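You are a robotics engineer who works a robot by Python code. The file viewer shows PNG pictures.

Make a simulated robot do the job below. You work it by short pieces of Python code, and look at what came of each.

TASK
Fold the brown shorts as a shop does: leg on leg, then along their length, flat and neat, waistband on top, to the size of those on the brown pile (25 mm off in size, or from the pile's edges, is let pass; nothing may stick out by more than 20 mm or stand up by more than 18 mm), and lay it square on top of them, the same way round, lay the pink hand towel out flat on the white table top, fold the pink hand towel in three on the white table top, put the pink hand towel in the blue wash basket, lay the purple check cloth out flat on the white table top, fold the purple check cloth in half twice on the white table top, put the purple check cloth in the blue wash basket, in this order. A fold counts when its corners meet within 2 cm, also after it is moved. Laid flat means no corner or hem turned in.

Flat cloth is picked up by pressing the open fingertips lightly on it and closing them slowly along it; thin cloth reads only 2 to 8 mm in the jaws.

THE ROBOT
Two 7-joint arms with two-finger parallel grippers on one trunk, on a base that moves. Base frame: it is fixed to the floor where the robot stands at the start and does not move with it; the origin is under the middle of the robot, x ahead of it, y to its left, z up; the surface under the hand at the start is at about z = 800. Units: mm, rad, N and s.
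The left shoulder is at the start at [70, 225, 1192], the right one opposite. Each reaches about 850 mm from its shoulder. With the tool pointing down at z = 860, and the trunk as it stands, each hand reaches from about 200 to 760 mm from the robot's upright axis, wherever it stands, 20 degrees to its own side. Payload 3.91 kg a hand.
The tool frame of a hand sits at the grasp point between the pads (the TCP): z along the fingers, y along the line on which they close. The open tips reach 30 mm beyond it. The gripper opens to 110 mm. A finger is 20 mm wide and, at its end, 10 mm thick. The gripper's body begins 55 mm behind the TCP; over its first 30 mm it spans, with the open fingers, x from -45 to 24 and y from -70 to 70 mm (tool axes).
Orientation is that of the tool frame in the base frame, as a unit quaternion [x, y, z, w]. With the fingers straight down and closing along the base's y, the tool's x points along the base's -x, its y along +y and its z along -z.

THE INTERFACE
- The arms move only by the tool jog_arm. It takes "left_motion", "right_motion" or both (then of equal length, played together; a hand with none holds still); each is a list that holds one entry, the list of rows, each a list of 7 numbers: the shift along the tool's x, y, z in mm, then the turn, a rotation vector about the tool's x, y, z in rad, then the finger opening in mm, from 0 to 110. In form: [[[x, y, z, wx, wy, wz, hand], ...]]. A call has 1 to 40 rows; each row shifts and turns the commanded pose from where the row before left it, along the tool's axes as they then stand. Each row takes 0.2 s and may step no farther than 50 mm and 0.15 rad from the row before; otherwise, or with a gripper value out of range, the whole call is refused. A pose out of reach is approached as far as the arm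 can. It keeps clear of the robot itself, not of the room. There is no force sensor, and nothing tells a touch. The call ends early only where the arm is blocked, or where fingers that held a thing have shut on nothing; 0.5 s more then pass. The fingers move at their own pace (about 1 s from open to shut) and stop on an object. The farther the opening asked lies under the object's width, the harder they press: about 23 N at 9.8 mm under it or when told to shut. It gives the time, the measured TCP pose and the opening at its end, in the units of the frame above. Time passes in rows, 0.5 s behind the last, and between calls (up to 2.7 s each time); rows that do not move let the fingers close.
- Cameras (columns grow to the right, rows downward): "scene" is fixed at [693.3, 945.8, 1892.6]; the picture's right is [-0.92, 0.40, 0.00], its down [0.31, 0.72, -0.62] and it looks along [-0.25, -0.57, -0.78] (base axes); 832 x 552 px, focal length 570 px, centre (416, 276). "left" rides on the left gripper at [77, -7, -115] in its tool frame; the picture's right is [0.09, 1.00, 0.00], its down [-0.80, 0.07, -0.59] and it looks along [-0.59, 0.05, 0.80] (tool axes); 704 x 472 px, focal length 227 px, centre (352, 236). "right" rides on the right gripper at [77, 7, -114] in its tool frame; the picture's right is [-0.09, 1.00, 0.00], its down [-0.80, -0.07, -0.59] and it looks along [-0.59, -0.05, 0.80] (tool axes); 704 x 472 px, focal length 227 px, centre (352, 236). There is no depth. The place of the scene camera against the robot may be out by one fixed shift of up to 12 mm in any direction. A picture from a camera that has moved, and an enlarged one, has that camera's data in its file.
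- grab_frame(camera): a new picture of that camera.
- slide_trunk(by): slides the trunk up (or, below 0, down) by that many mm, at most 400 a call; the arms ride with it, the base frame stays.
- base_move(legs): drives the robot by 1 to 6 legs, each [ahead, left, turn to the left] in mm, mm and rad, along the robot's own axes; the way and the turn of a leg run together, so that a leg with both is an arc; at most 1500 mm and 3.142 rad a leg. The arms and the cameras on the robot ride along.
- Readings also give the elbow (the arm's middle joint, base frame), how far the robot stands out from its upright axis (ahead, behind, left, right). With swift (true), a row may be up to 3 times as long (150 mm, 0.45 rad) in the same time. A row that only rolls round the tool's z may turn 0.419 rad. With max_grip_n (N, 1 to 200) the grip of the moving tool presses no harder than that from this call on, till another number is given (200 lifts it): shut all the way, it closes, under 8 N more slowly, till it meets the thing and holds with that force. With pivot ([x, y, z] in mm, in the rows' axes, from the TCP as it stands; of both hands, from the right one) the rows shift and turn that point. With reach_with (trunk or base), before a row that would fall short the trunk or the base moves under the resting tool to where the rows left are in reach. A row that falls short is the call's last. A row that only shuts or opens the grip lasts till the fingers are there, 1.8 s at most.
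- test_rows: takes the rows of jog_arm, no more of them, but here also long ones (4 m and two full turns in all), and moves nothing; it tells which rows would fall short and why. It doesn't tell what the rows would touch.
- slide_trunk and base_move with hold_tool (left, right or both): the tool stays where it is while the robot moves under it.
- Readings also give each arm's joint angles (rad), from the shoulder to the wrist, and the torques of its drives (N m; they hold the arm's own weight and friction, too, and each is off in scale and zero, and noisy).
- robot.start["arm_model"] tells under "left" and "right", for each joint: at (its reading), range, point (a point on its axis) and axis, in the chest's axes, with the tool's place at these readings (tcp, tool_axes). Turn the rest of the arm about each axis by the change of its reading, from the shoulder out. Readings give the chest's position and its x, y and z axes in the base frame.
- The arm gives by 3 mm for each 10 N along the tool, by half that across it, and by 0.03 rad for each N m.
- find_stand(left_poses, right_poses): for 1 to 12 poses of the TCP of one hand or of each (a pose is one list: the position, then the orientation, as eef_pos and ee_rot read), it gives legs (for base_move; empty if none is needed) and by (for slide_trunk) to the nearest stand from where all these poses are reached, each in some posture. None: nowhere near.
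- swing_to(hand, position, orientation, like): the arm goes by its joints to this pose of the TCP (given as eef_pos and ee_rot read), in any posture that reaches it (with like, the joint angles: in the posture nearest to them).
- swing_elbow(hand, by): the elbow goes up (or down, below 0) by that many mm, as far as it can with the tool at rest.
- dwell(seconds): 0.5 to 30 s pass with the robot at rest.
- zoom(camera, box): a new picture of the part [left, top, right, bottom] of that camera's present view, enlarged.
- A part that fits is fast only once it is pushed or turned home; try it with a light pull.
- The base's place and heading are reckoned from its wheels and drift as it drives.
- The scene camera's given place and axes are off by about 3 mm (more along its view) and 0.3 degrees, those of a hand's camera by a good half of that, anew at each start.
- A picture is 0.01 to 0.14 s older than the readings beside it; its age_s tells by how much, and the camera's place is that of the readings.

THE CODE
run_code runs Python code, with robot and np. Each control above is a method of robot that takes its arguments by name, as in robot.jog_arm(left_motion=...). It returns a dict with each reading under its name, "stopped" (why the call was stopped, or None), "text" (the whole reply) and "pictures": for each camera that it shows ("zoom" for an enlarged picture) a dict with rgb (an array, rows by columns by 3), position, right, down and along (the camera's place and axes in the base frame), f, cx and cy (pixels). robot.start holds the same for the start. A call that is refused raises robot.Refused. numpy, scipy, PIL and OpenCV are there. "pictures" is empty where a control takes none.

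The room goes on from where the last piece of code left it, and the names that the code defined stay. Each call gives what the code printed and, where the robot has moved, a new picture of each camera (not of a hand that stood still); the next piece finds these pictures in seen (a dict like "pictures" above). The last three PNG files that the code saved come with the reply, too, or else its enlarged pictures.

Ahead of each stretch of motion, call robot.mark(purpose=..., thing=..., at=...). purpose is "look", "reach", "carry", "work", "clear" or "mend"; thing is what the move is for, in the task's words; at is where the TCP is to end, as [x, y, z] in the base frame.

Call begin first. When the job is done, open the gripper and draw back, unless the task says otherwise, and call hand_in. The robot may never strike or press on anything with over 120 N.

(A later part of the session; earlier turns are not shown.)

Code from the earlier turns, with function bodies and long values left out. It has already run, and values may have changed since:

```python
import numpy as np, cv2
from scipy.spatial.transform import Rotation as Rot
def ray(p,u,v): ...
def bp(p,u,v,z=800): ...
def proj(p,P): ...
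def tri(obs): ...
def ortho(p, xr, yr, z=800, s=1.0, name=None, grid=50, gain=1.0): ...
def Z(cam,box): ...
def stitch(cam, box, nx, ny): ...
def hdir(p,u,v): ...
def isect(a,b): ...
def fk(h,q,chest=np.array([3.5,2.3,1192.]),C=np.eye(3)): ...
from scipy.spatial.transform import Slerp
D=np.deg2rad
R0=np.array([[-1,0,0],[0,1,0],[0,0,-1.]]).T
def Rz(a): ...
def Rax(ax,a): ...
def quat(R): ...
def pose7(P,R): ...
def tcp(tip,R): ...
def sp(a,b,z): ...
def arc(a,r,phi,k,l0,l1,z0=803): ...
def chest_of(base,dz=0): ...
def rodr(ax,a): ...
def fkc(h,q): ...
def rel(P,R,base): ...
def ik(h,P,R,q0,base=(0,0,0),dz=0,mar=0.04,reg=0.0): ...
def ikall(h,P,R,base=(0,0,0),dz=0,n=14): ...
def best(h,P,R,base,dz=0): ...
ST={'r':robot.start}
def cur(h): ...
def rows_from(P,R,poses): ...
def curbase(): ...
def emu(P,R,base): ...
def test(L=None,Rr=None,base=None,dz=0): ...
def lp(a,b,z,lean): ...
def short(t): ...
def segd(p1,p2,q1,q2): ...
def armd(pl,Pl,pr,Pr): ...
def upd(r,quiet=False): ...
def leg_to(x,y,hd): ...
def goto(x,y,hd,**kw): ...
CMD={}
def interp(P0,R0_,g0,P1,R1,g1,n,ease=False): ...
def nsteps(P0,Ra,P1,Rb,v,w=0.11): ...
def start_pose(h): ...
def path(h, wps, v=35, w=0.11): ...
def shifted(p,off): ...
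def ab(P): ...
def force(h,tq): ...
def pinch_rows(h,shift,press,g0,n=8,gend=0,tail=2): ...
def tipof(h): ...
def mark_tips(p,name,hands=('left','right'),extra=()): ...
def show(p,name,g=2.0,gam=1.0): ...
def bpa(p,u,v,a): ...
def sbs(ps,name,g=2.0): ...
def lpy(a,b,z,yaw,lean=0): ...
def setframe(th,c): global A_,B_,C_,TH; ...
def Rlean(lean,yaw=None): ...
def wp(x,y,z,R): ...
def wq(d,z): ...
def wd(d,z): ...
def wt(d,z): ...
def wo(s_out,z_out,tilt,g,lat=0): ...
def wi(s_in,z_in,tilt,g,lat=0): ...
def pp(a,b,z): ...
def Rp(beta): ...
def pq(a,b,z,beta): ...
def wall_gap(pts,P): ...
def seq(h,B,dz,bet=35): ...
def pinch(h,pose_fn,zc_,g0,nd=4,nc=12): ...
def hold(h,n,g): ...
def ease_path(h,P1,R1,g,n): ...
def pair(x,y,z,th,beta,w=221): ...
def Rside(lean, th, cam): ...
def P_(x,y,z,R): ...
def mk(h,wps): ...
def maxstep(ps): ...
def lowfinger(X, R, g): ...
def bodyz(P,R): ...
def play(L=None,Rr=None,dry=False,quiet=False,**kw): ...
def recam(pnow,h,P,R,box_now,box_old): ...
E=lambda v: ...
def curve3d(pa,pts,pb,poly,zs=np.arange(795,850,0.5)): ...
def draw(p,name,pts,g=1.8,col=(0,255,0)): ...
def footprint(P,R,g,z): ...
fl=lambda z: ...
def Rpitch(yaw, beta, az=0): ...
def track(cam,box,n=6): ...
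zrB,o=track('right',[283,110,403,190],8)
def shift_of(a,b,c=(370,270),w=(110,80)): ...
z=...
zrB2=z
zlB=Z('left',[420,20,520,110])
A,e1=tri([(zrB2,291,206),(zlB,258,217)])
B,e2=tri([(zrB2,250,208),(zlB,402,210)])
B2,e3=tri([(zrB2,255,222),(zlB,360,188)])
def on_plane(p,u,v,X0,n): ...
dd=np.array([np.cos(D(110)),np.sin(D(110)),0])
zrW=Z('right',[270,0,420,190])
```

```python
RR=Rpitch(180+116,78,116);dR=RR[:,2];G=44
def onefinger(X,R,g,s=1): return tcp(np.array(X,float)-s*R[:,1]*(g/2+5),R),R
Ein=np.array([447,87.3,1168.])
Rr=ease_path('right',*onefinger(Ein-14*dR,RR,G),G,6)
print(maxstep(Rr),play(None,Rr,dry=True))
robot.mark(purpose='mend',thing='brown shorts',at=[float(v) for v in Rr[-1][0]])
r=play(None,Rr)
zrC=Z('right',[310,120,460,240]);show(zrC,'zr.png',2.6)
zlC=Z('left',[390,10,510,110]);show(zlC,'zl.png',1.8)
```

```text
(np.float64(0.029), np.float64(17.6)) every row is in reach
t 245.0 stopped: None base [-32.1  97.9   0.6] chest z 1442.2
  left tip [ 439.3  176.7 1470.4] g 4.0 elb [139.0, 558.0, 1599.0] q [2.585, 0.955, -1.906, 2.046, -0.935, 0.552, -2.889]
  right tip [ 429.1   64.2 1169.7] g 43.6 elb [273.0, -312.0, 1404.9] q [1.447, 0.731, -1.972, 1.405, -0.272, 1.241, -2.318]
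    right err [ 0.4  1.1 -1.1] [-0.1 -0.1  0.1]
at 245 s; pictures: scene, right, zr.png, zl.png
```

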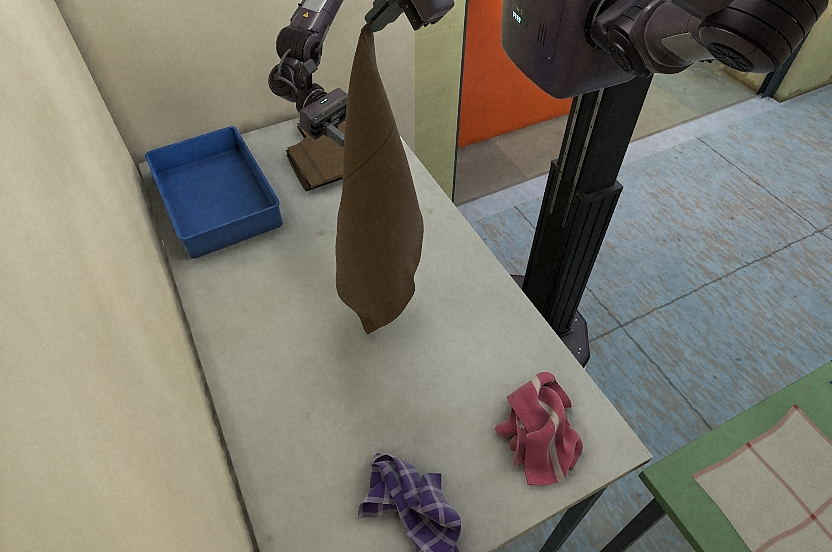

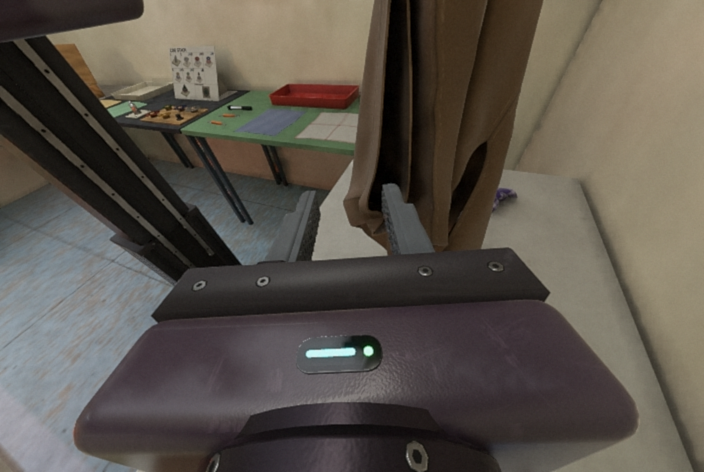

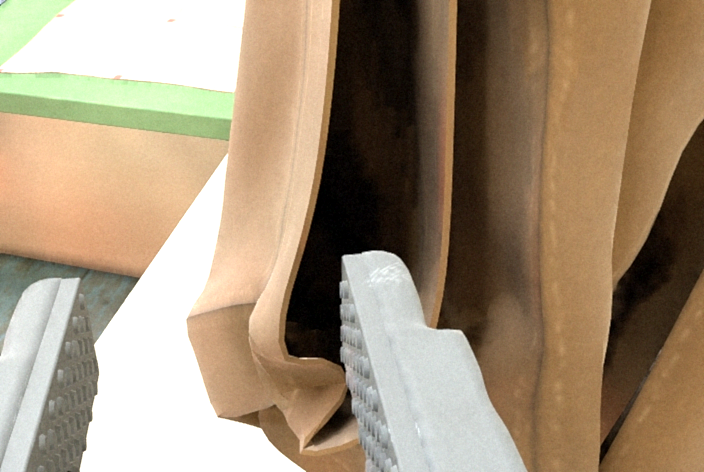

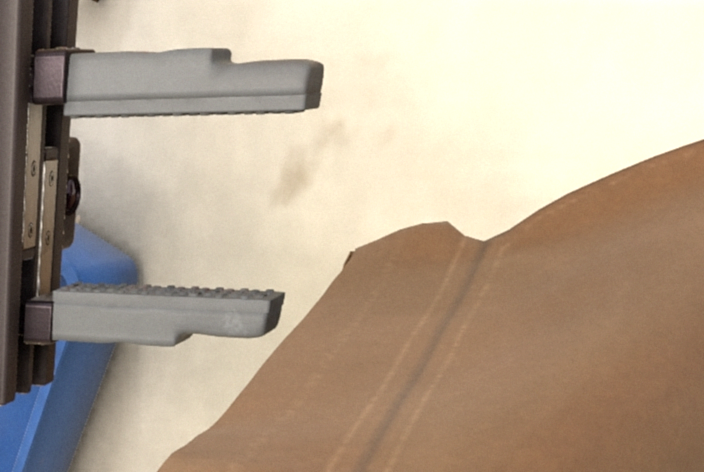

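```python
P,R=cur('right');F=P+30*R[:,2]+R[:,1]*(G/2+5)
loc=lambda X:(R.T@(X-F)).round(1)
for n,o in dict(hump=[(zrB2,291,206),(zrC,288,355)],apex=[(zrB2,373,257),(zrC,347,374)],front=[(zrB2,322,330),(zrC,303,452)],hump3=[(zrC,288,355),(zlC,356,250)]).items():
    X,e=tri(o);print(n,X.round(1),e,'tool-rel (up,right,ahead)',loc(X))
X,_=tri([(zrB2,291,206),(zrC,288,355)])
for n,(u,v) in dict(b1=(305,255),b2=(318,170),f1=(437,320),f2=(446,240),f3=(450,150)).items():
    print(n,loc(on_plane(zrC,u,v,X,np.array([np.cos(D(116)),np.sin(D(116)),0]))))
print('finger in left cam',proj(zlC,F).round(),proj(zlC,F-R[:,1]*(G+10)).round())
```

```text
hump [ 434.3   80.4 1150. ] [np.float64(1.4), np.float64(1.4)] tool-rel (up,right,ahead) [-16.8 -15.2  16. ]
apex [ 442.4   95.3 1133.8] [np.float64(1.3), np.float64(1.3)] tool-rel (up,right,ahead) [-30.5  -1.5  29.1]
front [ 441.2   70.5 1132.8] [np.float64(1.5), np.float64(1.5)] tool-rel (up,right,ahead) [-36.1 -13.4   8. ]
hump3 [ 432.6   81.1 1148.3] [np.float64(2.7), np.float64(2.7)] tool-rel (up,right,ahead) [-18.  -16.4  17.8]
b1 [ 7.4 -9.9 10.9]
b2 [24.4 -7.3  7.2]
f1 [-10.5  16.2  14.7]
f2 [ 8.1 16.1 10.7]
f3 [25.9 14.9  6.8]
finger in left cam [273. 327.] [312. 108.]
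at 245 s; pictures: none, as the robot has not moved
```

```python
Pc,Rc=CMD['right']
T=lambda u,r_,a:Pc+Rc@np.array([u,r_,a],float)
Rr=path('right',[(T(0,2.5,10),Rc,G,2),(T(0,1.5,41),Rc,G,4),(T(-20,-1,41),Rc,G,3),(T(-43,-4,33),Rc,G,5)])
robot.mark(purpose='mend',thing='brown shorts',at=[float(v) for v in Rr[-1][0]])
r=play(None,Rr)
zrD=Z('right',[310,120,460,240]);show(zrD,'zr.png',2.6)
zlD=Z('left',[400,10,520,110]);show(zlD,'zl.png',1.8)
```

```text
t 248.2 stopped: None base [-32.1  97.9   0.6] chest z 1442.2
  left tip [ 439.1  176.7 1470.4] g 4.0 elb [139.0, 558.0, 1599.0] q [2.585, 0.955, -1.906, 2.046, -0.935, 0.552, -2.889]
  right tip [ 415.1   82.8 1120.5] g 43.6 elb [280.0, -295.0, 1380.0] q [1.351, 0.661, -1.993, 1.351, -0.218, 1.197, -2.354]
    right err [ 0.2  0.5 -1.4] [-0.1 -0.1  0.1]
at 249 s; pictures: scene, right, zr.png, zl.png
```

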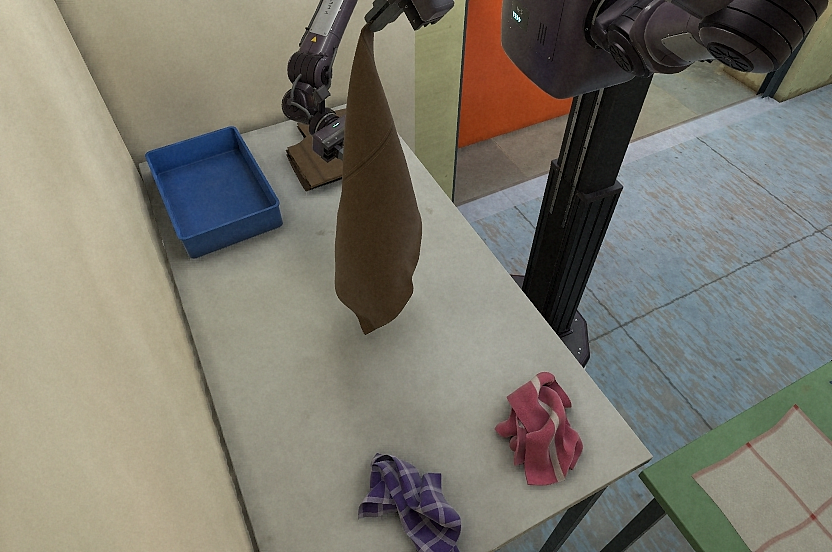

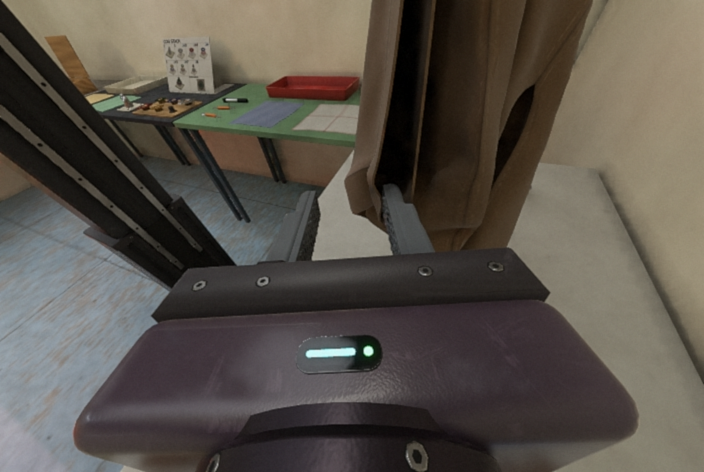

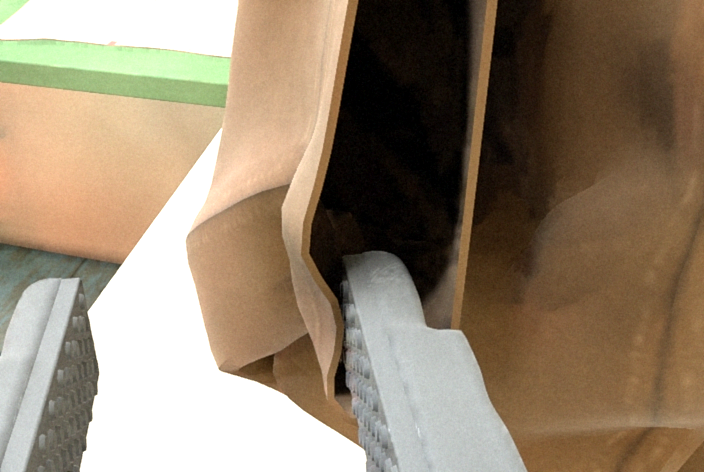

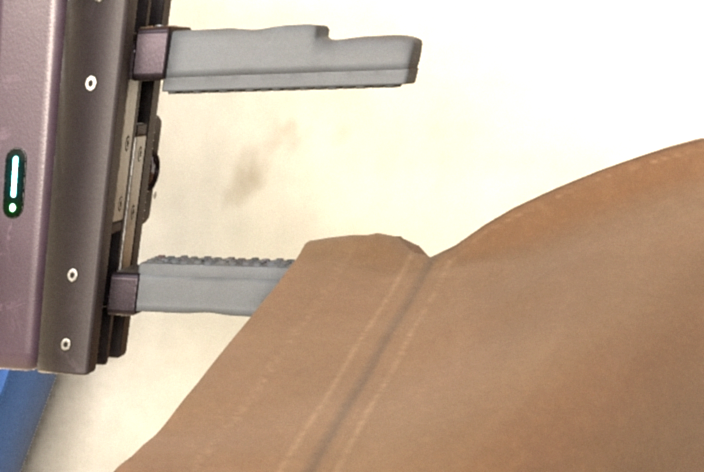

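```python
Rr=path('right',[(T(-52,-5,33),Rc,G,3)])
r=play(None,Rr)
zrD=Z('right',[340,150,440,240]);show(zrD,'zr.png',2.6)
zlD=Z('left',[420,25,520,100]);show(zlD,'zl.png',1.8)
```

```text
t 251.3 stopped: None base [-32.1  97.9   0.6] chest z 1442.2
  left tip [ 439.2  176.4 1469.3] g 4.0 elb [139.0, 558.0, 1599.0] q [2.583, 0.953, -1.906, 2.046, -0.935, 0.552, -2.889]
  right tip [ 415.1   81.8 1112.3] g 43.6 elb [281.0, -292.0, 1376.0] q [1.335, 0.651, -2.0, 1.326, -0.208, 1.206, -2.367]
    right err [ 0.3  1.5 -0.9] [ 0.1 -0.2  0.1]
at 252 s; pictures: scene, right, zr.png, zl.png
```

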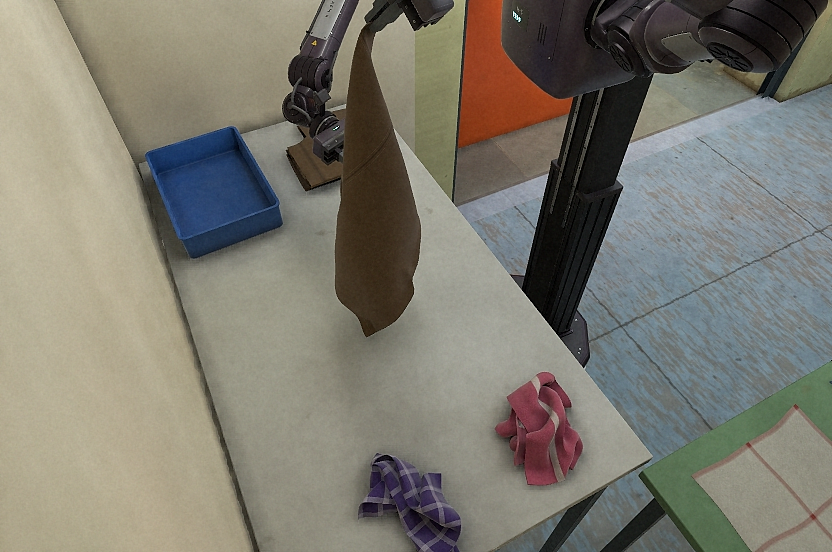

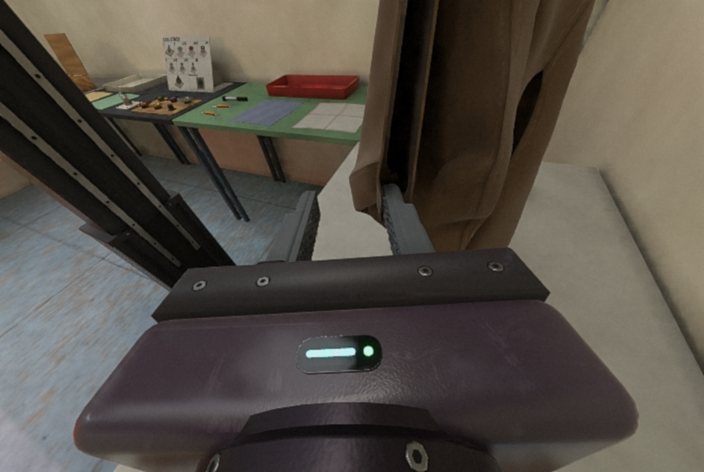

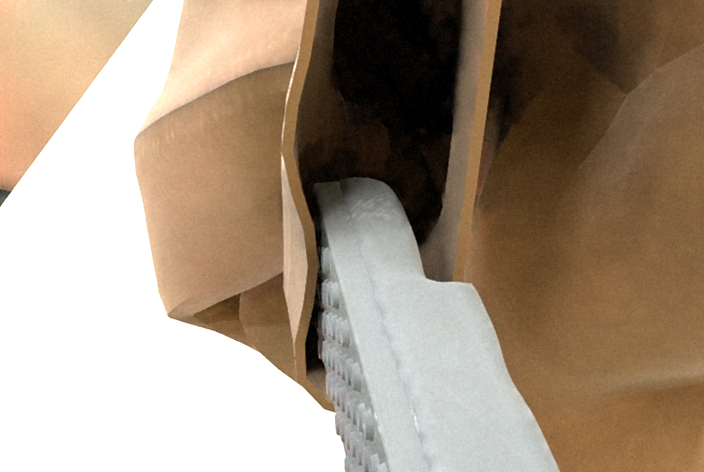

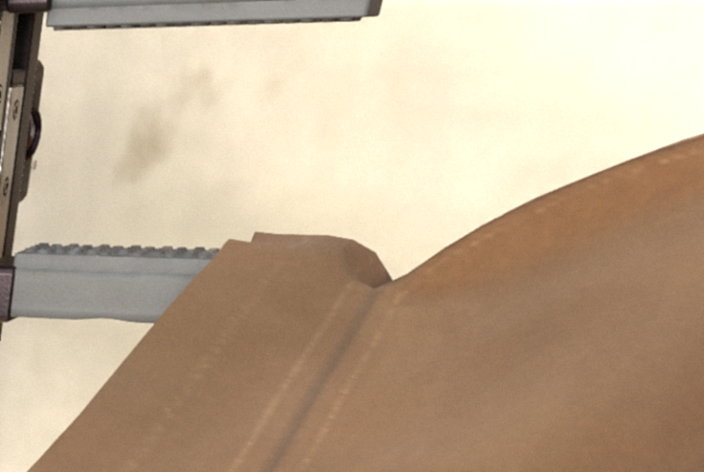

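```python
Pn,Rn=CMD['right']
piv=Pn+Rn@np.array([-10,27,8.])     # finger's lower side at the band's top edge
def about(P,R,piv,axis,deg,sh):
    Q=Rax(axis,deg);R2=Q@R;return piv+Q@(P-piv)+R2@np.array(sh,float),R2
ax=Rn[:,1]; sgn=1 if (Rax(ax,10)@Rn)[2,2]<Rn[2,2] else -1
w1=about(Pn,Rn,piv,ax,sgn*0,[10,0,0]);w2=about(Pn,Rn,piv,ax,sgn*6,[10,0,23]);w3=about(Pn,Rn,piv,ax,sgn*15,[-1,0,23])
w4=about(Pn,Rn,piv,ax,sgn*8,[16,0,15]);w5=about(Pn,Rn,piv,ax,sgn*3,[16,0,-42])
Rr=path('right',[(*w1,G,1),(*w2,G,3),(*w3,G,3),(*w3,G,1)])
print(maxstep(Rr),play(None,Rr,dry=True))
robot.mark(purpose='mend',thing='brown shorts',at=[float(v) for v in Rr[-1][0]])
r=play(None,Rr)
zrD=Z('right',[320,130,450,240]);show(zrD,'zr.png',2.6)
zlD=Z('left',[420,25,520,100]);show(zlD,'zl.png',1.8)
```

```text
(np.float64(0.052), np.float64(8.4)) every row is in reach
t 254.4 stopped: None base [-32.1  97.9   0.6] chest z 1442.2
  left tip [ 439.5  176.9 1470.1] g 3.2 elb [139.0, 557.0, 1600.0] q [2.585, 0.953, -1.906, 2.046, -0.935, 0.552, -2.889]
  right tip [ 406.1   99.4 1094.4] g 43.6 elb [293.0, -285.0, 1412.0] q [1.494, 0.62, -2.108, 1.477, -0.312, 0.939, -2.375]
    right err [ 0.4  0.7 -1.3] [ 0.3 -0.1  0.3]
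at 255 s; pictures: scene, right, zr.png, zl.png
```

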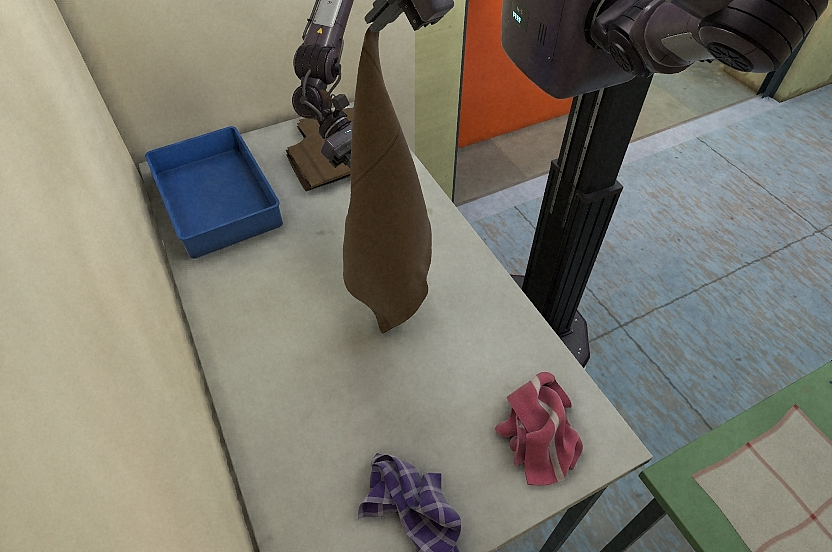

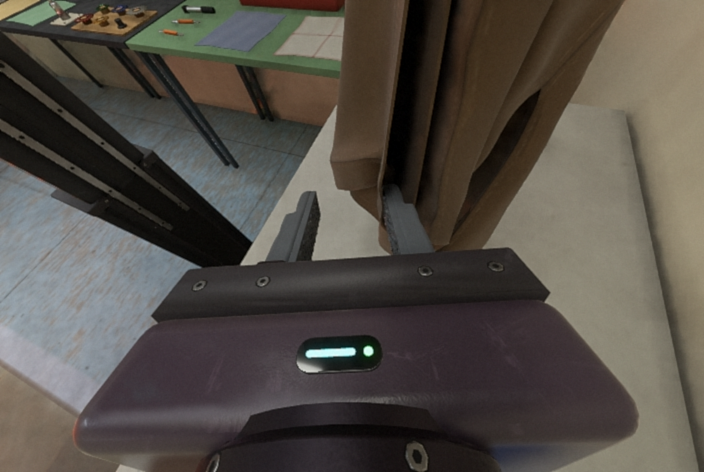

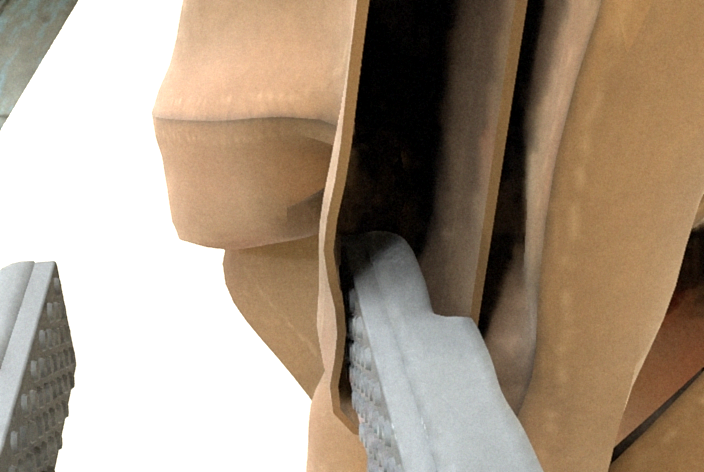

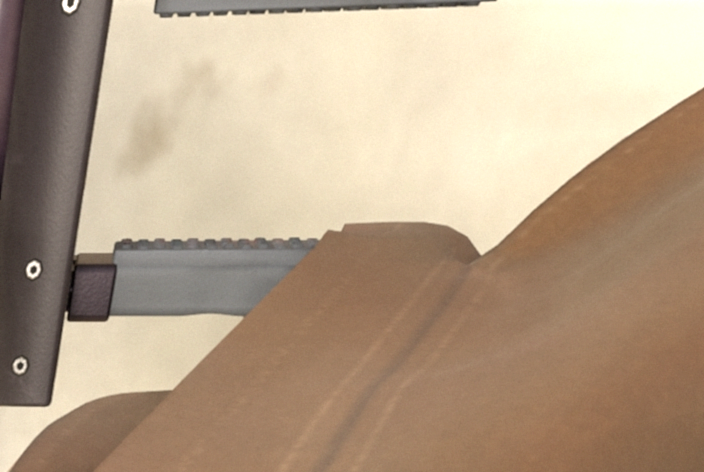

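```python
zl=Z('left',[302,140,422,230]);show(zl,'zl.png',1.8)
zs=Z('scene',[345,5,405,65]);show(zs,'zs.png',2.6)
```

```text
at 258 s; pictures: zl.png, zs.png
```

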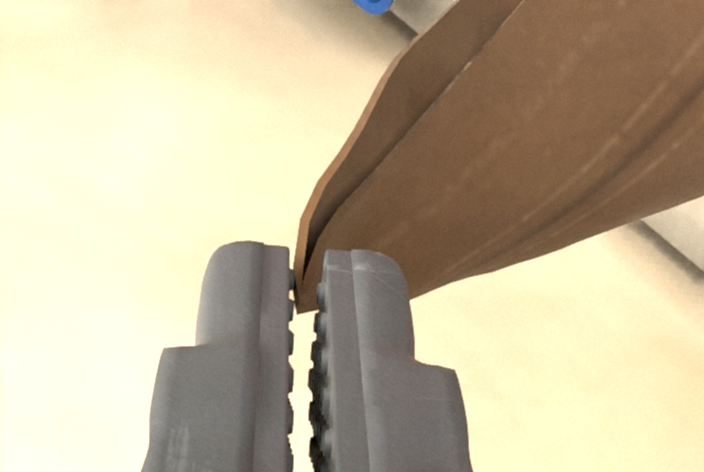

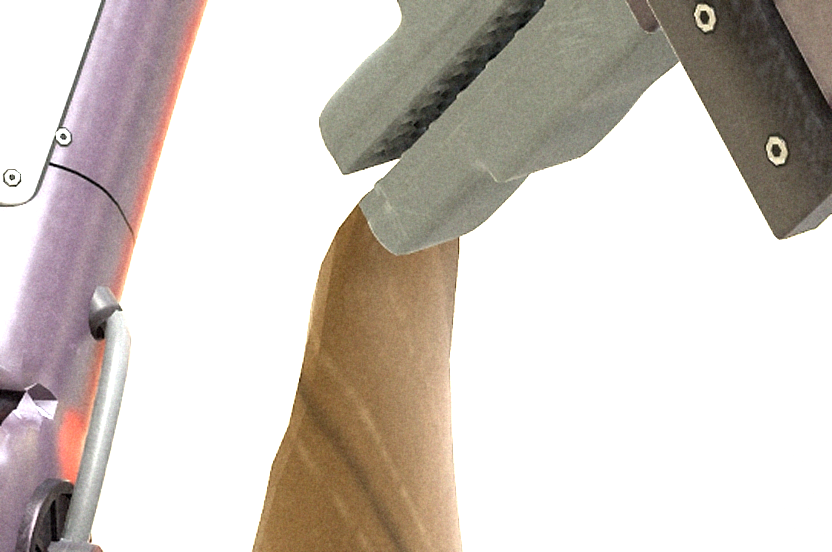

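```python
Pn,Rn=CMD['right']
Pl,Rl=cur('left');hl=Pl+Rl@np.array([8,0,25.]);hr=Pn+Rn@np.array([-10,27,10.])
print('taut length',np.linalg.norm(hl-hr),hl.round(),hr.round())
Rr=[(Pn+Rn@np.array([min(4,2*(i+1)),(G-g)/2-(1 if g==0 else 0),0.]),Rn,float(g)) for i,g in enumerate([36,27,18,9,0,0])]
robot.mark(purpose='mend',thing='brown shorts',at=[float(v) for v in Rr[-1][0]])
r=play(None,Rr)
zrD=Z('right',[290,130,420,240]);show(zrD,'zr.png',2.6)
```

```text
taut length 386.55950528361416 [ 430.  176. 1473.] [ 440.   90. 1096.]
t 260.4 stopped: None base [-32.1  97.9   0.6] chest z 1442.2
  left tip [ 439.3  177.1 1470.3] g 3.2 elb [139.1, 558.0, 1599.0] q [2.585, 0.955, -1.906, 2.046, -0.935, 0.552, -2.889]
  right tip [ 424.   109.4 1097.9] g 2.2 elb [301.0, -270.0, 1412.0] q [1.492, 0.564, -2.094, 1.403, -0.319, 0.969, -2.354]
    right err [ 0.3 -0.1 -1.2] [-0.3  0.   0.3]
at 261 s; pictures: scene, right, zr.png
```

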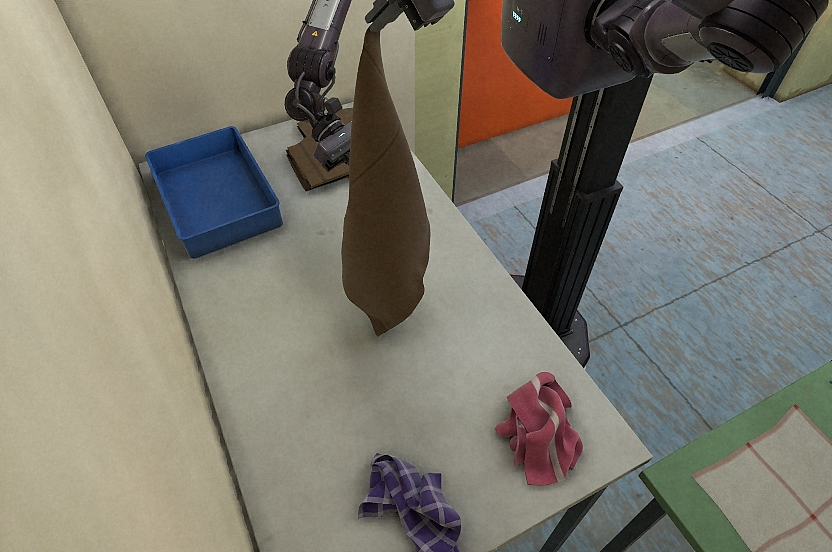

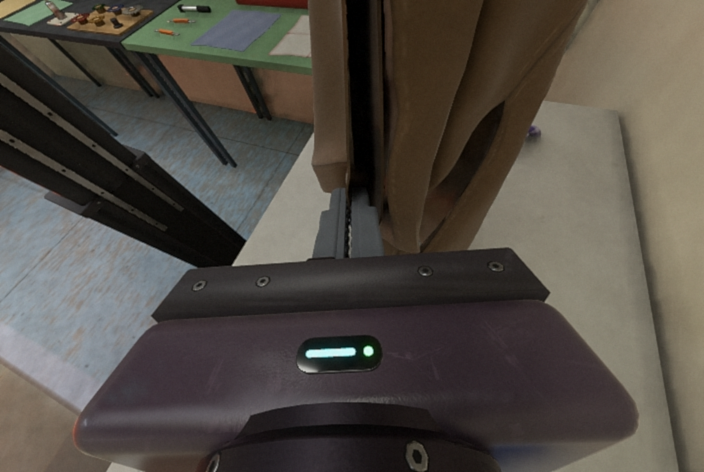

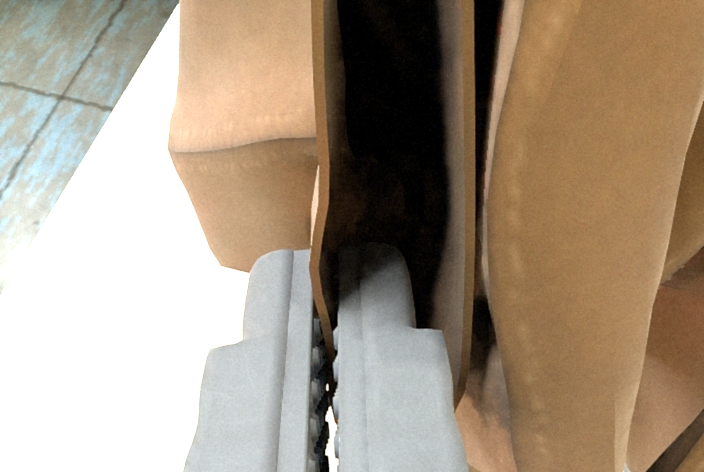

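```python
oL=np.array([8,0,25.]);oR=np.array([-10,3,10.])
def RLh(beta,lean=-35,yaw=0): return Rz(yaw)@Rax(np.array([0,-1.,0]),beta)@Rax(np.array([1.,0,0]),lean)@Rz(90)@R0
def RRh(beta,lean=-5,yaw=0): return Rz(yaw)@Rax(np.array([0,-1.,0]),beta)@Rax(np.array([1.,0,0]),lean)@Rz(-90)@R0
print(RLh(0).round(2),RRh(0).round(2),CMD['right'][1].round(2))
def sl(Ra,Rb,t): return Slerp([0,1],Rot.from_matrix([Ra,Rb]))(t).as_matrix()
Pl,Rl=CMD['left'];Pr,Rr0=CMD['right']
HL0=Pl+Rl@oL;HR0=Pr+Rr0@oR;d0=(HR0-HL0);L0=np.linalg.norm(d0);print(L0)
def stageA(HL1,d1,RL1,RR1,n,Lt=378):
    L=[];Rr=[];a=d0/L0;b=np.array(d1,float)/np.linalg.norm(d1);om=np.arccos(a@b)
    for i in range(1,n+1):
        t=i/n;t=0.5*t+0.5*(3*t*t-2*t**3)
        d=(np.sin((1-t)*om)*a+np.sin(t*om)*b)/np.sin(om)
        HL=HL0+(np.array(HL1)-HL0)*np.array([t,t,t**2.2]);HR=HL+d*(L0+(Lt-L0)*min(1,4*t))
        Ra=sl(Rl,RL1,t);Rb=sl(Rr0,RR1,t)
        L.append((HL-Ra@oL,Ra,0.));Rr.append((HR-Rb@oR,Rb,0.))
    return L,Rr
for x in (260,300):
  for beta in (10,25):
    L,Rr=stageA([x,330,1315],[0.04,-1,0],RLh(beta),RRh(beta),22)
    print(x,beta,maxstep(L),maxstep(Rr),play(L,Rr,dry=True)[:250], round(min(max(l[0][2]-30-665,r_[0][2]-480) for l,r_ in zip(L,Rr))))
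```

```text
[[-0.   -1.    0.  ]
 [-0.82  0.   -0.57]
 [ 0.57 -0.   -0.82]] [[-0.    1.    0.  ]
 [ 1.    0.   -0.09]
 [-0.09 -0.   -1.  ]] [[-0.2   0.9  -0.39]
 [ 0.41  0.44  0.8 ]
 [ 0.89 -0.   -0.45]]
382.48653903592924
260 10 (np.float64(0.07), np.float64(17.5)) (np.float64(0.074), np.float64(19.4)) every row is in reach 752
260 25 (np.float64(0.06), np.float64(17.6)) (np.float64(0.08), np.float64(19.4)) left hand would fall short: row 17, 18, 19, 20, 21 (row 17: joint 4, 5 at its end ; short by 8.0 mm and 0.017 rad; the last pose is in reach with the trunk moved by -100.0 mm)
right hand would fall short: row 15, 16, 17, 18, 19, 20, 21, 22 (row 15: j 751
300 10 (np.float64(0.07), np.float64(16.5)) (np.float64(0.074), np.float64(18.5)) every row is in reach 752
300 25 (np.float64(0.06), np.float64(16.6)) (np.float64(0.08), np.float64(18.5)) right hand would fall short: row 18, 19, 20, 21, 22 (row 18: joint 4, 5 at its end ; short by 7.0 mm and 0.035 rad; the last pose is in reach with the trunk moved by -50.0 mm) 751
at 264 s; pictures: scene
```

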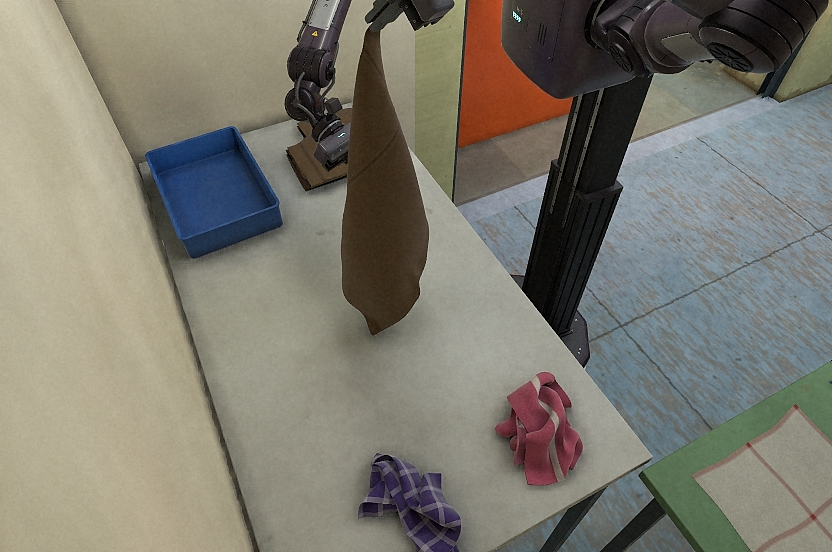

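```python
def stageA(HL1,d1,RL1,RR1,n,Lt=378):
    L=[];Rr=[];a=d0/L0;b=np.array(d1,float)/np.linalg.norm(d1);om=np.arccos(a@b)
    for i in range(1,n+1):
        t=i/n;t=0.5*t+0.5*(3*t*t-2*t**3)
        d=(np.sin((1-t)*om)*a+np.sin(t*om)*b)/np.sin(om)
        HL=HL0+(np.array(HL1)-HL0)*np.array([t,t,t**3]);HR=HL+d*(L0+(Lt-L0)*min(1,4*t))
        Ra=sl(Rl,RL1,t);Rb=sl(Rr0,RR1,t)
        L.append((HL-Ra@oL,Ra,0.));Rr.append((HR-Rb@oR,Rb,0.))
    return L,Rr
L,Rr=stageA([272,325,1320],[0.06,-1,0],RLh(8),RRh(8),22,Lt=377)
res=play(L,Rr,dry=True);print(res)
if res.startswith('every'):
    robot.mark(purpose='carry',thing='brown shorts',at=[float(v) for v in L[-1][0]])
    r=play(L,Rr)
```

```text
every row is in reach
t 269.9 stopped: None base [-32.1  97.9   0.6] chest z 1440.7
  left tip [ 272.6  332.9 1311.9] g 2.5 elb [-5.0, 621.0, 1426.0] q [2.007, 1.772, -1.433, 2.44, -1.435, 0.747, -2.304]
  right tip [ 294.4  -41.8 1298.3] g 2.2 elb [180.0, -300.0, 1642.0] q [2.56, 0.682, -1.904, 2.445, -1.311, 0.593, -1.438]
    left err [-0.6  4.3  0.5] [-0.  -0.4 -0.5]
    right err [-0.3  1.4 -0.7] [-0.2 -0.3  0.4]
at 270 s; pictures: scene, right, left
```

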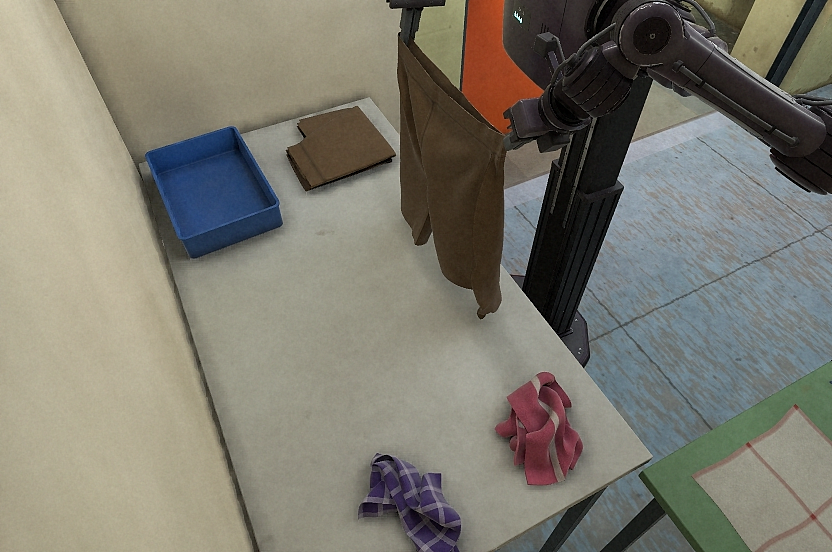

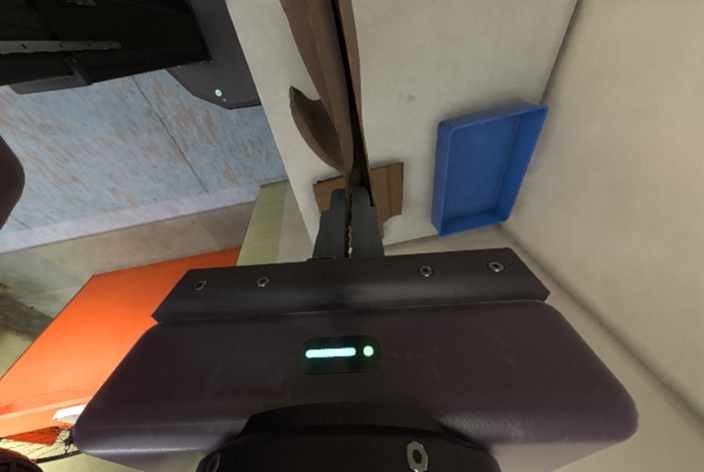

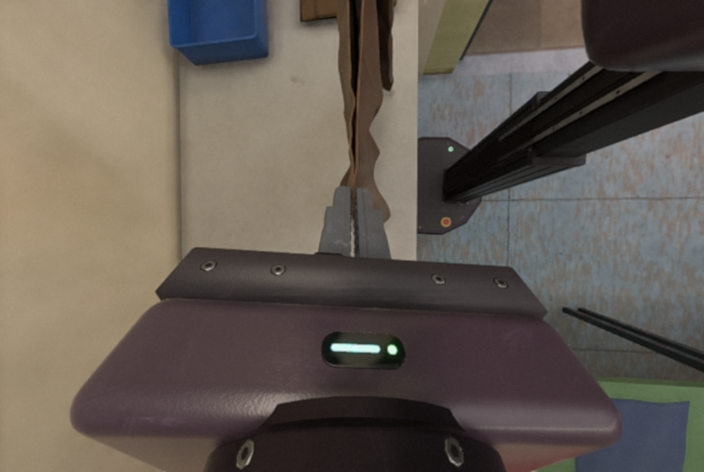

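```python
def waist(cx,cy,z,th,beta,leanL=-35,leanR=-5,Lt=377):
    v=np.array([-np.sin(D(th)),np.cos(D(th)),0]);c=np.array([cx,cy,z])
    Ra=RLh(beta,leanL,th);Rb=RRh(beta,leanR,th)
    return (c+v*Lt/2-Ra@oL,Ra),(c-v*Lt/2-Rb@oR,Rb)
def two(ws,gl=0.,gr=0.):
    return path('left',[(*w[0],gl,n) for w,n in ws]),path('right',[(*w[1],gr,n) for w,n in ws])
ws1=[(waist(305,137,1275,4,6),2),(waist(325,139,1205,6,3),3),(waist(450,154,1085,7,0),6)]
L,Rr=two(ws1);print(maxstep(L),maxstep(Rr),play(L,Rr,dry=True))
for B in [(35,200,-5),(40,170,-3),(45,230,-8)]:
  for be in (0,-15,-25):
    ws=[waist(450,154,1085,7,0),waist(600,172,935,7,be/2),waist(728,188,836,7,be)]
    print(B,be,short(test([(*w[0],0) for w in ws],[(*w[1],0) for w in ws],base=B,dz=-250))[:260])
```

```text
(np.float64(0.039), np.float64(28.6)) (np.float64(0.039), np.float64(29.4)) every row is in reach
(35, 200, -5) 0 right hand would fall short: row 3 (row 3: joint 3 at its end ; short by 72.0 mm and 0.0 rad; the last pose is in reach with the trunk moved by -150.0 mm)
(35, 200, -5) -15 right hand would fall short: row 3 (row 3: joint 3 at its end ; short by 132.0 mm and 0.105 rad; no clear posture reaches the last pose from here; it does with the base 200.0 mm ahead and 0.0 to the left)
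(35, 200, -5) -25 left hand would fall short: row 3 (row 3: the arm is stretched; short by 11.0 mm and 0.017 rad; the last pose is in reach with the trunk moved by -50.0 mm)
right hand would fall short: row 3 (row 3: joint 3, 5 at its end ; short by 161.0 mm and 0.209 rad; no c
(40, 170, -3) 0 right hand would fall short: row 3 (row 3: joint 3 at its end ; short by 61.0 mm and 0.0 rad; the last pose is in reach with the trunk moved by -50.0 mm)
(40, 170, -3) -15 right hand would fall short: row 3 (row 3: joint 3 at its end ; short by 122.0 mm and 0.105 rad; no clear posture reaches the last pose from here; it does with the base 200.0 mm ahead and 0.0 to the left)
(40, 170, -3) -25 left hand would fall short: row 3 (row 3: the arm is stretched; short by 17.0 mm and 0.017 rad; the last pose is in reach with the trunk moved by -100.0 mm)
right hand would fall short: row 3 (row 3: joint 3, 5 at its end ; short by 152.0 mm and 0.192 rad; no 
(45, 230, -8) 0 right hand would fall short: row 3 (row 3: joint 3 at its end ; short by 72.0 mm and 0.0 rad; the last pose is in reach with the trunk moved by -150.0 mm)
(45, 230, -8) -15 right hand would fall short: row 3 (row 3: joint 3 at its end ; short by 132.0 mm and 0.105 rad; no clear posture reaches the last pose from here; it does with the base 200.0 mm ahead and 0.0 to the left)
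(45, 230, -8) -25 right hand would fall short: row 3 (row 3: joint 3, 5 at its end ; short by 160.0 mm and 0.209 rad; no clear posture reaches the last pose from here; it does with the base 200.0 mm ahead and 0.0 to the left)
at 274 s; pictures: scene
```

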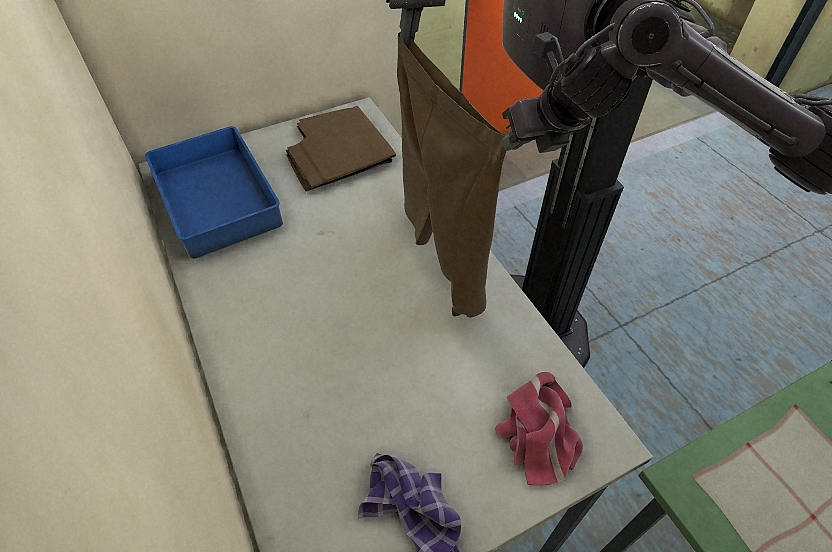

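```python
for B,dz in [((40,170,-3),-330),((50,170,-3),-330),((50,170,-3),-400),((60,200,-5),-330)]:
  for be,lr in ((0,-5),(0,8),(8,0),(-10,5)):
    ws=[waist(450,154,1085,7,0),waist(600,172,935,7,be/2,leanR=lr),waist(720,187,836,7,be,leanR=lr)]
    print(B,dz,be,lr,short(test([(*w[0],0) for w in ws],[(*w[1],0) for w in ws],base=B,dz=dz))[:130])
print([k for k in ST['r'].keys()])
print({k:v for k,v in ST['r'].items() if 'out' in k or 'stand' in k})
```

```text
(40, 170, -3) -330 0 -5 right hand would fall short: row 3 (row 3: joint 3 at its end ; short by 50.0 mm and 0.0 rad; another posture of the arm reaches t
(40, 170, -3) -330 0 8 right hand would fall short: row 3 (row 3: joint 3 at its end ; short by 37.0 mm and 0.0 rad; another posture of the arm reaches t
(40, 170, -3) -330 8 0 every row is in reach
(40, 170, -3) -330 -10 5 right hand would fall short: row 3 (row 3: joint 3 at its end ; short by 96.0 mm and 0.052 rad; no clear posture reaches the last 
(50, 170, -3) -330 0 -5 right hand would fall short: row 3 (row 3: joint 3 at its end ; short by 39.0 mm and 0.0 rad; another posture of the arm reaches t
(50, 170, -3) -330 0 8 right hand would fall short: row 3 (row 3: joint 3 at its end ; short by 24.0 mm and 0.0 rad; another posture of the arm reaches t
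(50, 170, -3) -330 8 0 every row is in reach
(50, 170, -3) -330 -10 5 right hand would fall short: row 3 (row 3: joint 3 at its end ; short by 85.0 mm and 0.035 rad; no clear posture reaches the last 
(50, 170, -3) -400 0 -5 right hand would fall short: row 3 (row 3: joint 3 at its end ; short by 50.0 mm and 0.0 rad; another posture of the arm reaches t
(50, 170, -3) -400 0 8 right hand would fall short: row 3 (row 3: joint 3 at its end ; short by 36.0 mm and 0.0 rad; another posture of the arm reaches t
(50, 170, -3) -400 8 0 every row is in reach
(50, 170, -3) -400 -10 5 right hand would fall short: row 3 (row 3: joint 3, 5 at its end ; short by 106.0 mm and 0.052 rad; no clear posture reaches the l
(60, 200, -5) -330 0 -5 right hand would fall short: row 3 (row 3: joint 3 at its end ; short by 31.0 mm and 0.0 rad; another posture of the arm reaches t
(60, 200, -5) -330 0 8 right hand would fall short: row 3 (row 3: joint 3 at its end ; short by 20.0 mm and 0.0 rad; another posture of the arm reaches t
(60, 200, -5) -330 8 0 every row is in reach
(60, 200, -5) -330 -10 5 right hand would fall short: row 3 (row 3: joint 3 at its end ; short by 81.0 mm and 0.035 rad; no clear posture reaches the last 
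['stopped', 'text', 'clock', 'left_eef_pos', 'left_ee_rot', 'left_gripper_width', 'left_joint angles', 'left_joint torques', 'left_elbow', 'right_eef_pos', 'right_ee_rot', 'right_gripper_width', 'right_joint angles', 'right_joint torques', 'right_elbow', 'trunk travel left (down, up)', 'robot x, y, heading', 'stands out', 'chest position', 'chest axes', 'pictures', 'arm_model', "left joints allow a turn about the tool's z of", "right joints allow a turn about the tool's z of"]
{'stands out': [370.0, 260.0, 590.0, 470.0], "left joints allow a turn about the tool's z of": [0.698, -5.236], "right joints allow a turn about the tool's z of": [4.363, -1.571]}
at 278 s; pictures: scene
```

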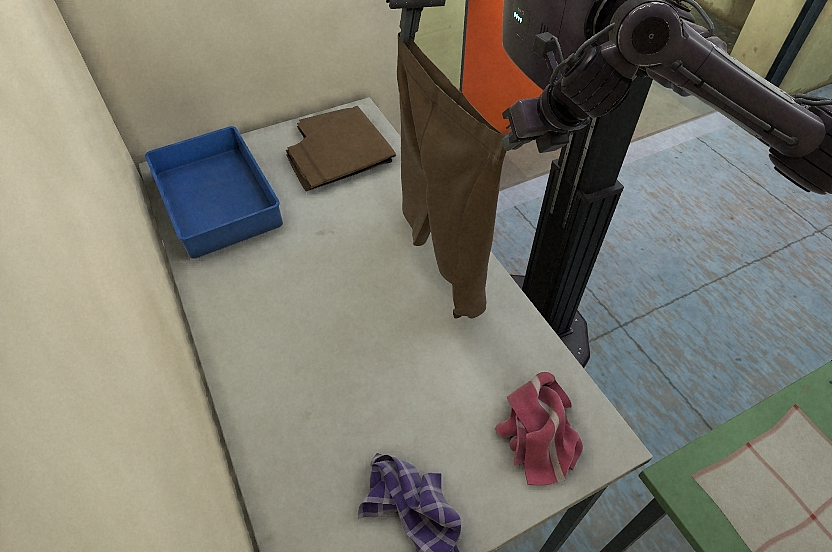

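```python
ws1=[(waist(303,137,1275,4,6),2),(waist(318,139,1200,4,3),3),(waist(435,148,1085,4,0),6)]
L,Rr=two(ws1)
robot.mark(purpose='carry',thing='brown shorts',at=[float(v) for v in L[-1][0]])
r=play(L,Rr)
zl=Z('left',[302,140,422,230]);show(zl,'zl.png',1.8)
```

```text
t 281.3 stopped: None base [-32.1  97.9   0.6] chest z 1440.7
  left tip [ 422.7  342.6 1077.2] g 2.5 elb [148.0, 602.0, 1428.0] q [1.511, 1.243, -1.868, 1.761, -0.88, 0.419, -2.52]
  right tip [ 446.2  -31.6 1062.8] g 2.2 elb [316.0, -217.0, 1514.0] q [1.876, 0.363, -2.269, 1.714, -1.035, 0.168, -1.911]
    left err [1.1 2.8 0.9] [ 0.3 -0.2 -0.3]
    right err [ 1.5  0.4 -1.4] [ 0.1 -0.2  0.3]
at 282 s; pictures: scene, right, left, zl.png
```

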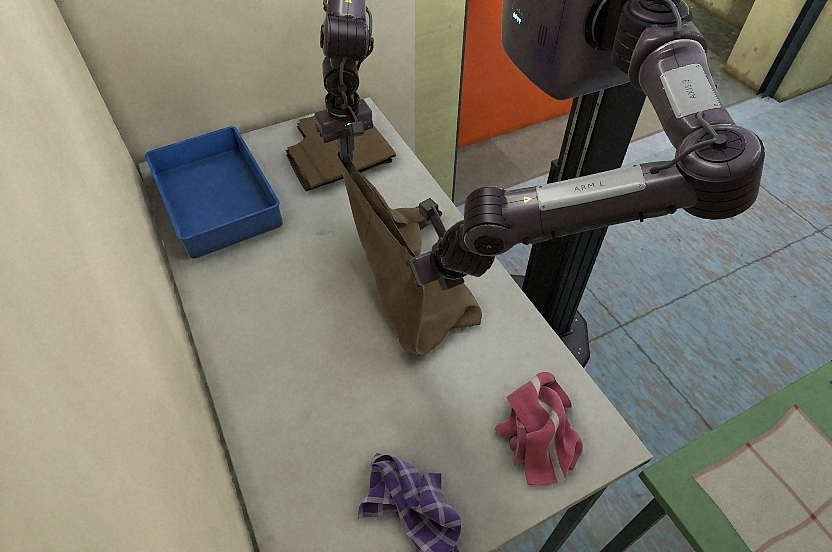

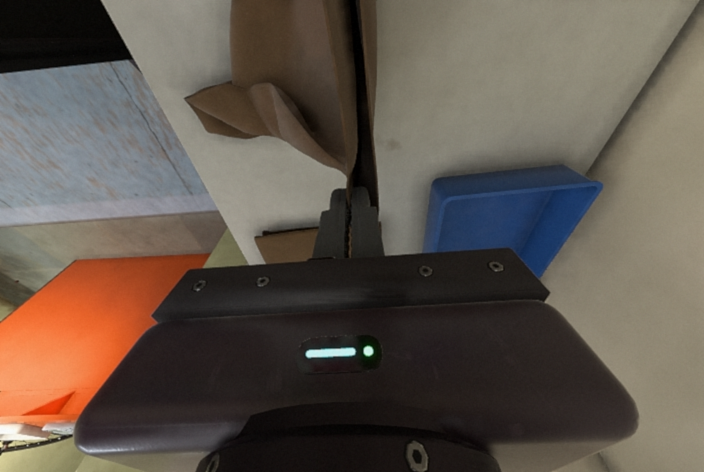

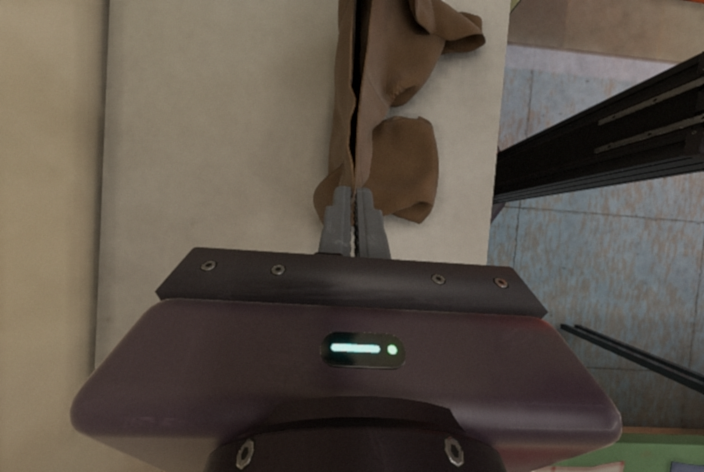

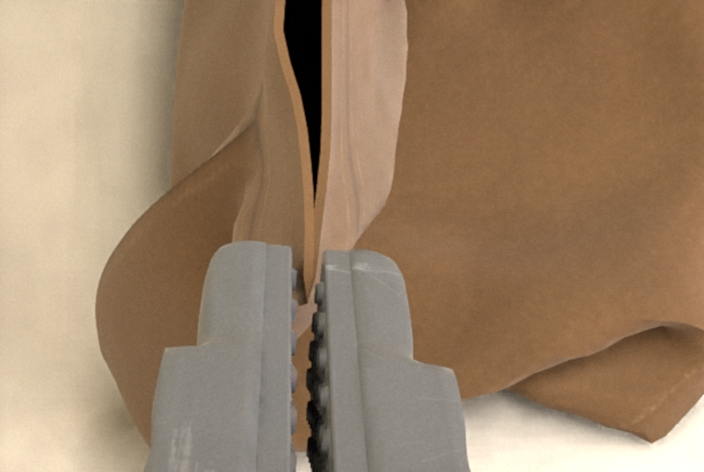

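```python
robot.mark(purpose='carry',thing='brown shorts',at=[float(v) for v in CMD['left'][0]])
r=upd(robot.slide_trunk(by=-280,hold_tool='both'));print(r['text'][:200])
r=goto(45,170,-3,hold_tool='both');print(r['text'][:200]);CMD.clear()
for be,lr in ((0,-3),(4,0),(8,0)):
    ws2=[(waist(590,160,935,4,be/2,leanR=lr),6),(waist(690,167,850,4,be,leanR=lr),4),(waist(718,169,838,4,be,leanR=lr),3)]
    L,Rr=two(ws2);print(be,lr,play(L,Rr,dry=True)[:200])
```

```text
t 286.4 stopped: None base [-32.1  97.9   0.6] chest z 1163.0
  left tip [ 422.8  342.7 1078.2] g 2.5 elb [137.0, 597.0, 1232.0] q [2.187, 1.208, -1.777, 1.777, -1.466, 0.757, -2.363]
  right tip [ 446.4  -31.7 1064.1] g 2.2 elb [236.0, -223.0, 1369.0] q [2.416, 0.389, -2.084, 1.676, -1.459, 0.7, -2.112]
clock: 286.4
left_eef_pos: [421.6, 359.8, 1102.8]
left_ee_rot: [0.696, -0.653, 0.22, 0.203]
left_gripper_width: 2.5
left_joint angles: [2.187, 1.208, -1.777, 1.777, -1.466, 0.757, -2.363]
left_joint t
t 289.6 stopped: None base [ 45.8 170.2  -3.1] chest z 1161.4
  left tip [ 422.4  340.1 1077.5] g 2.5 elb [195.0, 678.0, 1200.0] q [2.224, 1.422, -1.635, 2.229, -1.379, 0.749, -1.955]
  right tip [ 446.5  -34.3 1063. ] g 2.2 elb [243.0, -229.0, 1368.0] q [2.552, 0.616, -2.089, 1.997, -1.468, 0.695, -2.091]
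clock: 289.6
left_eef_pos: [421.2, 357.2, 1102.2]
left_ee_rot: [0.697, -0.652, 0.219, 0.203]
left_gripper_width: 2.5
left_joint angles: [2.224, 1.422, -1.635, 2.229, -1.379, 0.749, -1.955]
left_joint 
0 -3 right hand would fall short: row 12, 13 (row 12: joint 3 at its end ; short by 10.0 mm and 0.0 rad; another posture of the arm reaches the last pose)
4 0 every row is in reach
8 0 every row is in reach
at 290 s; pictures: scene
```

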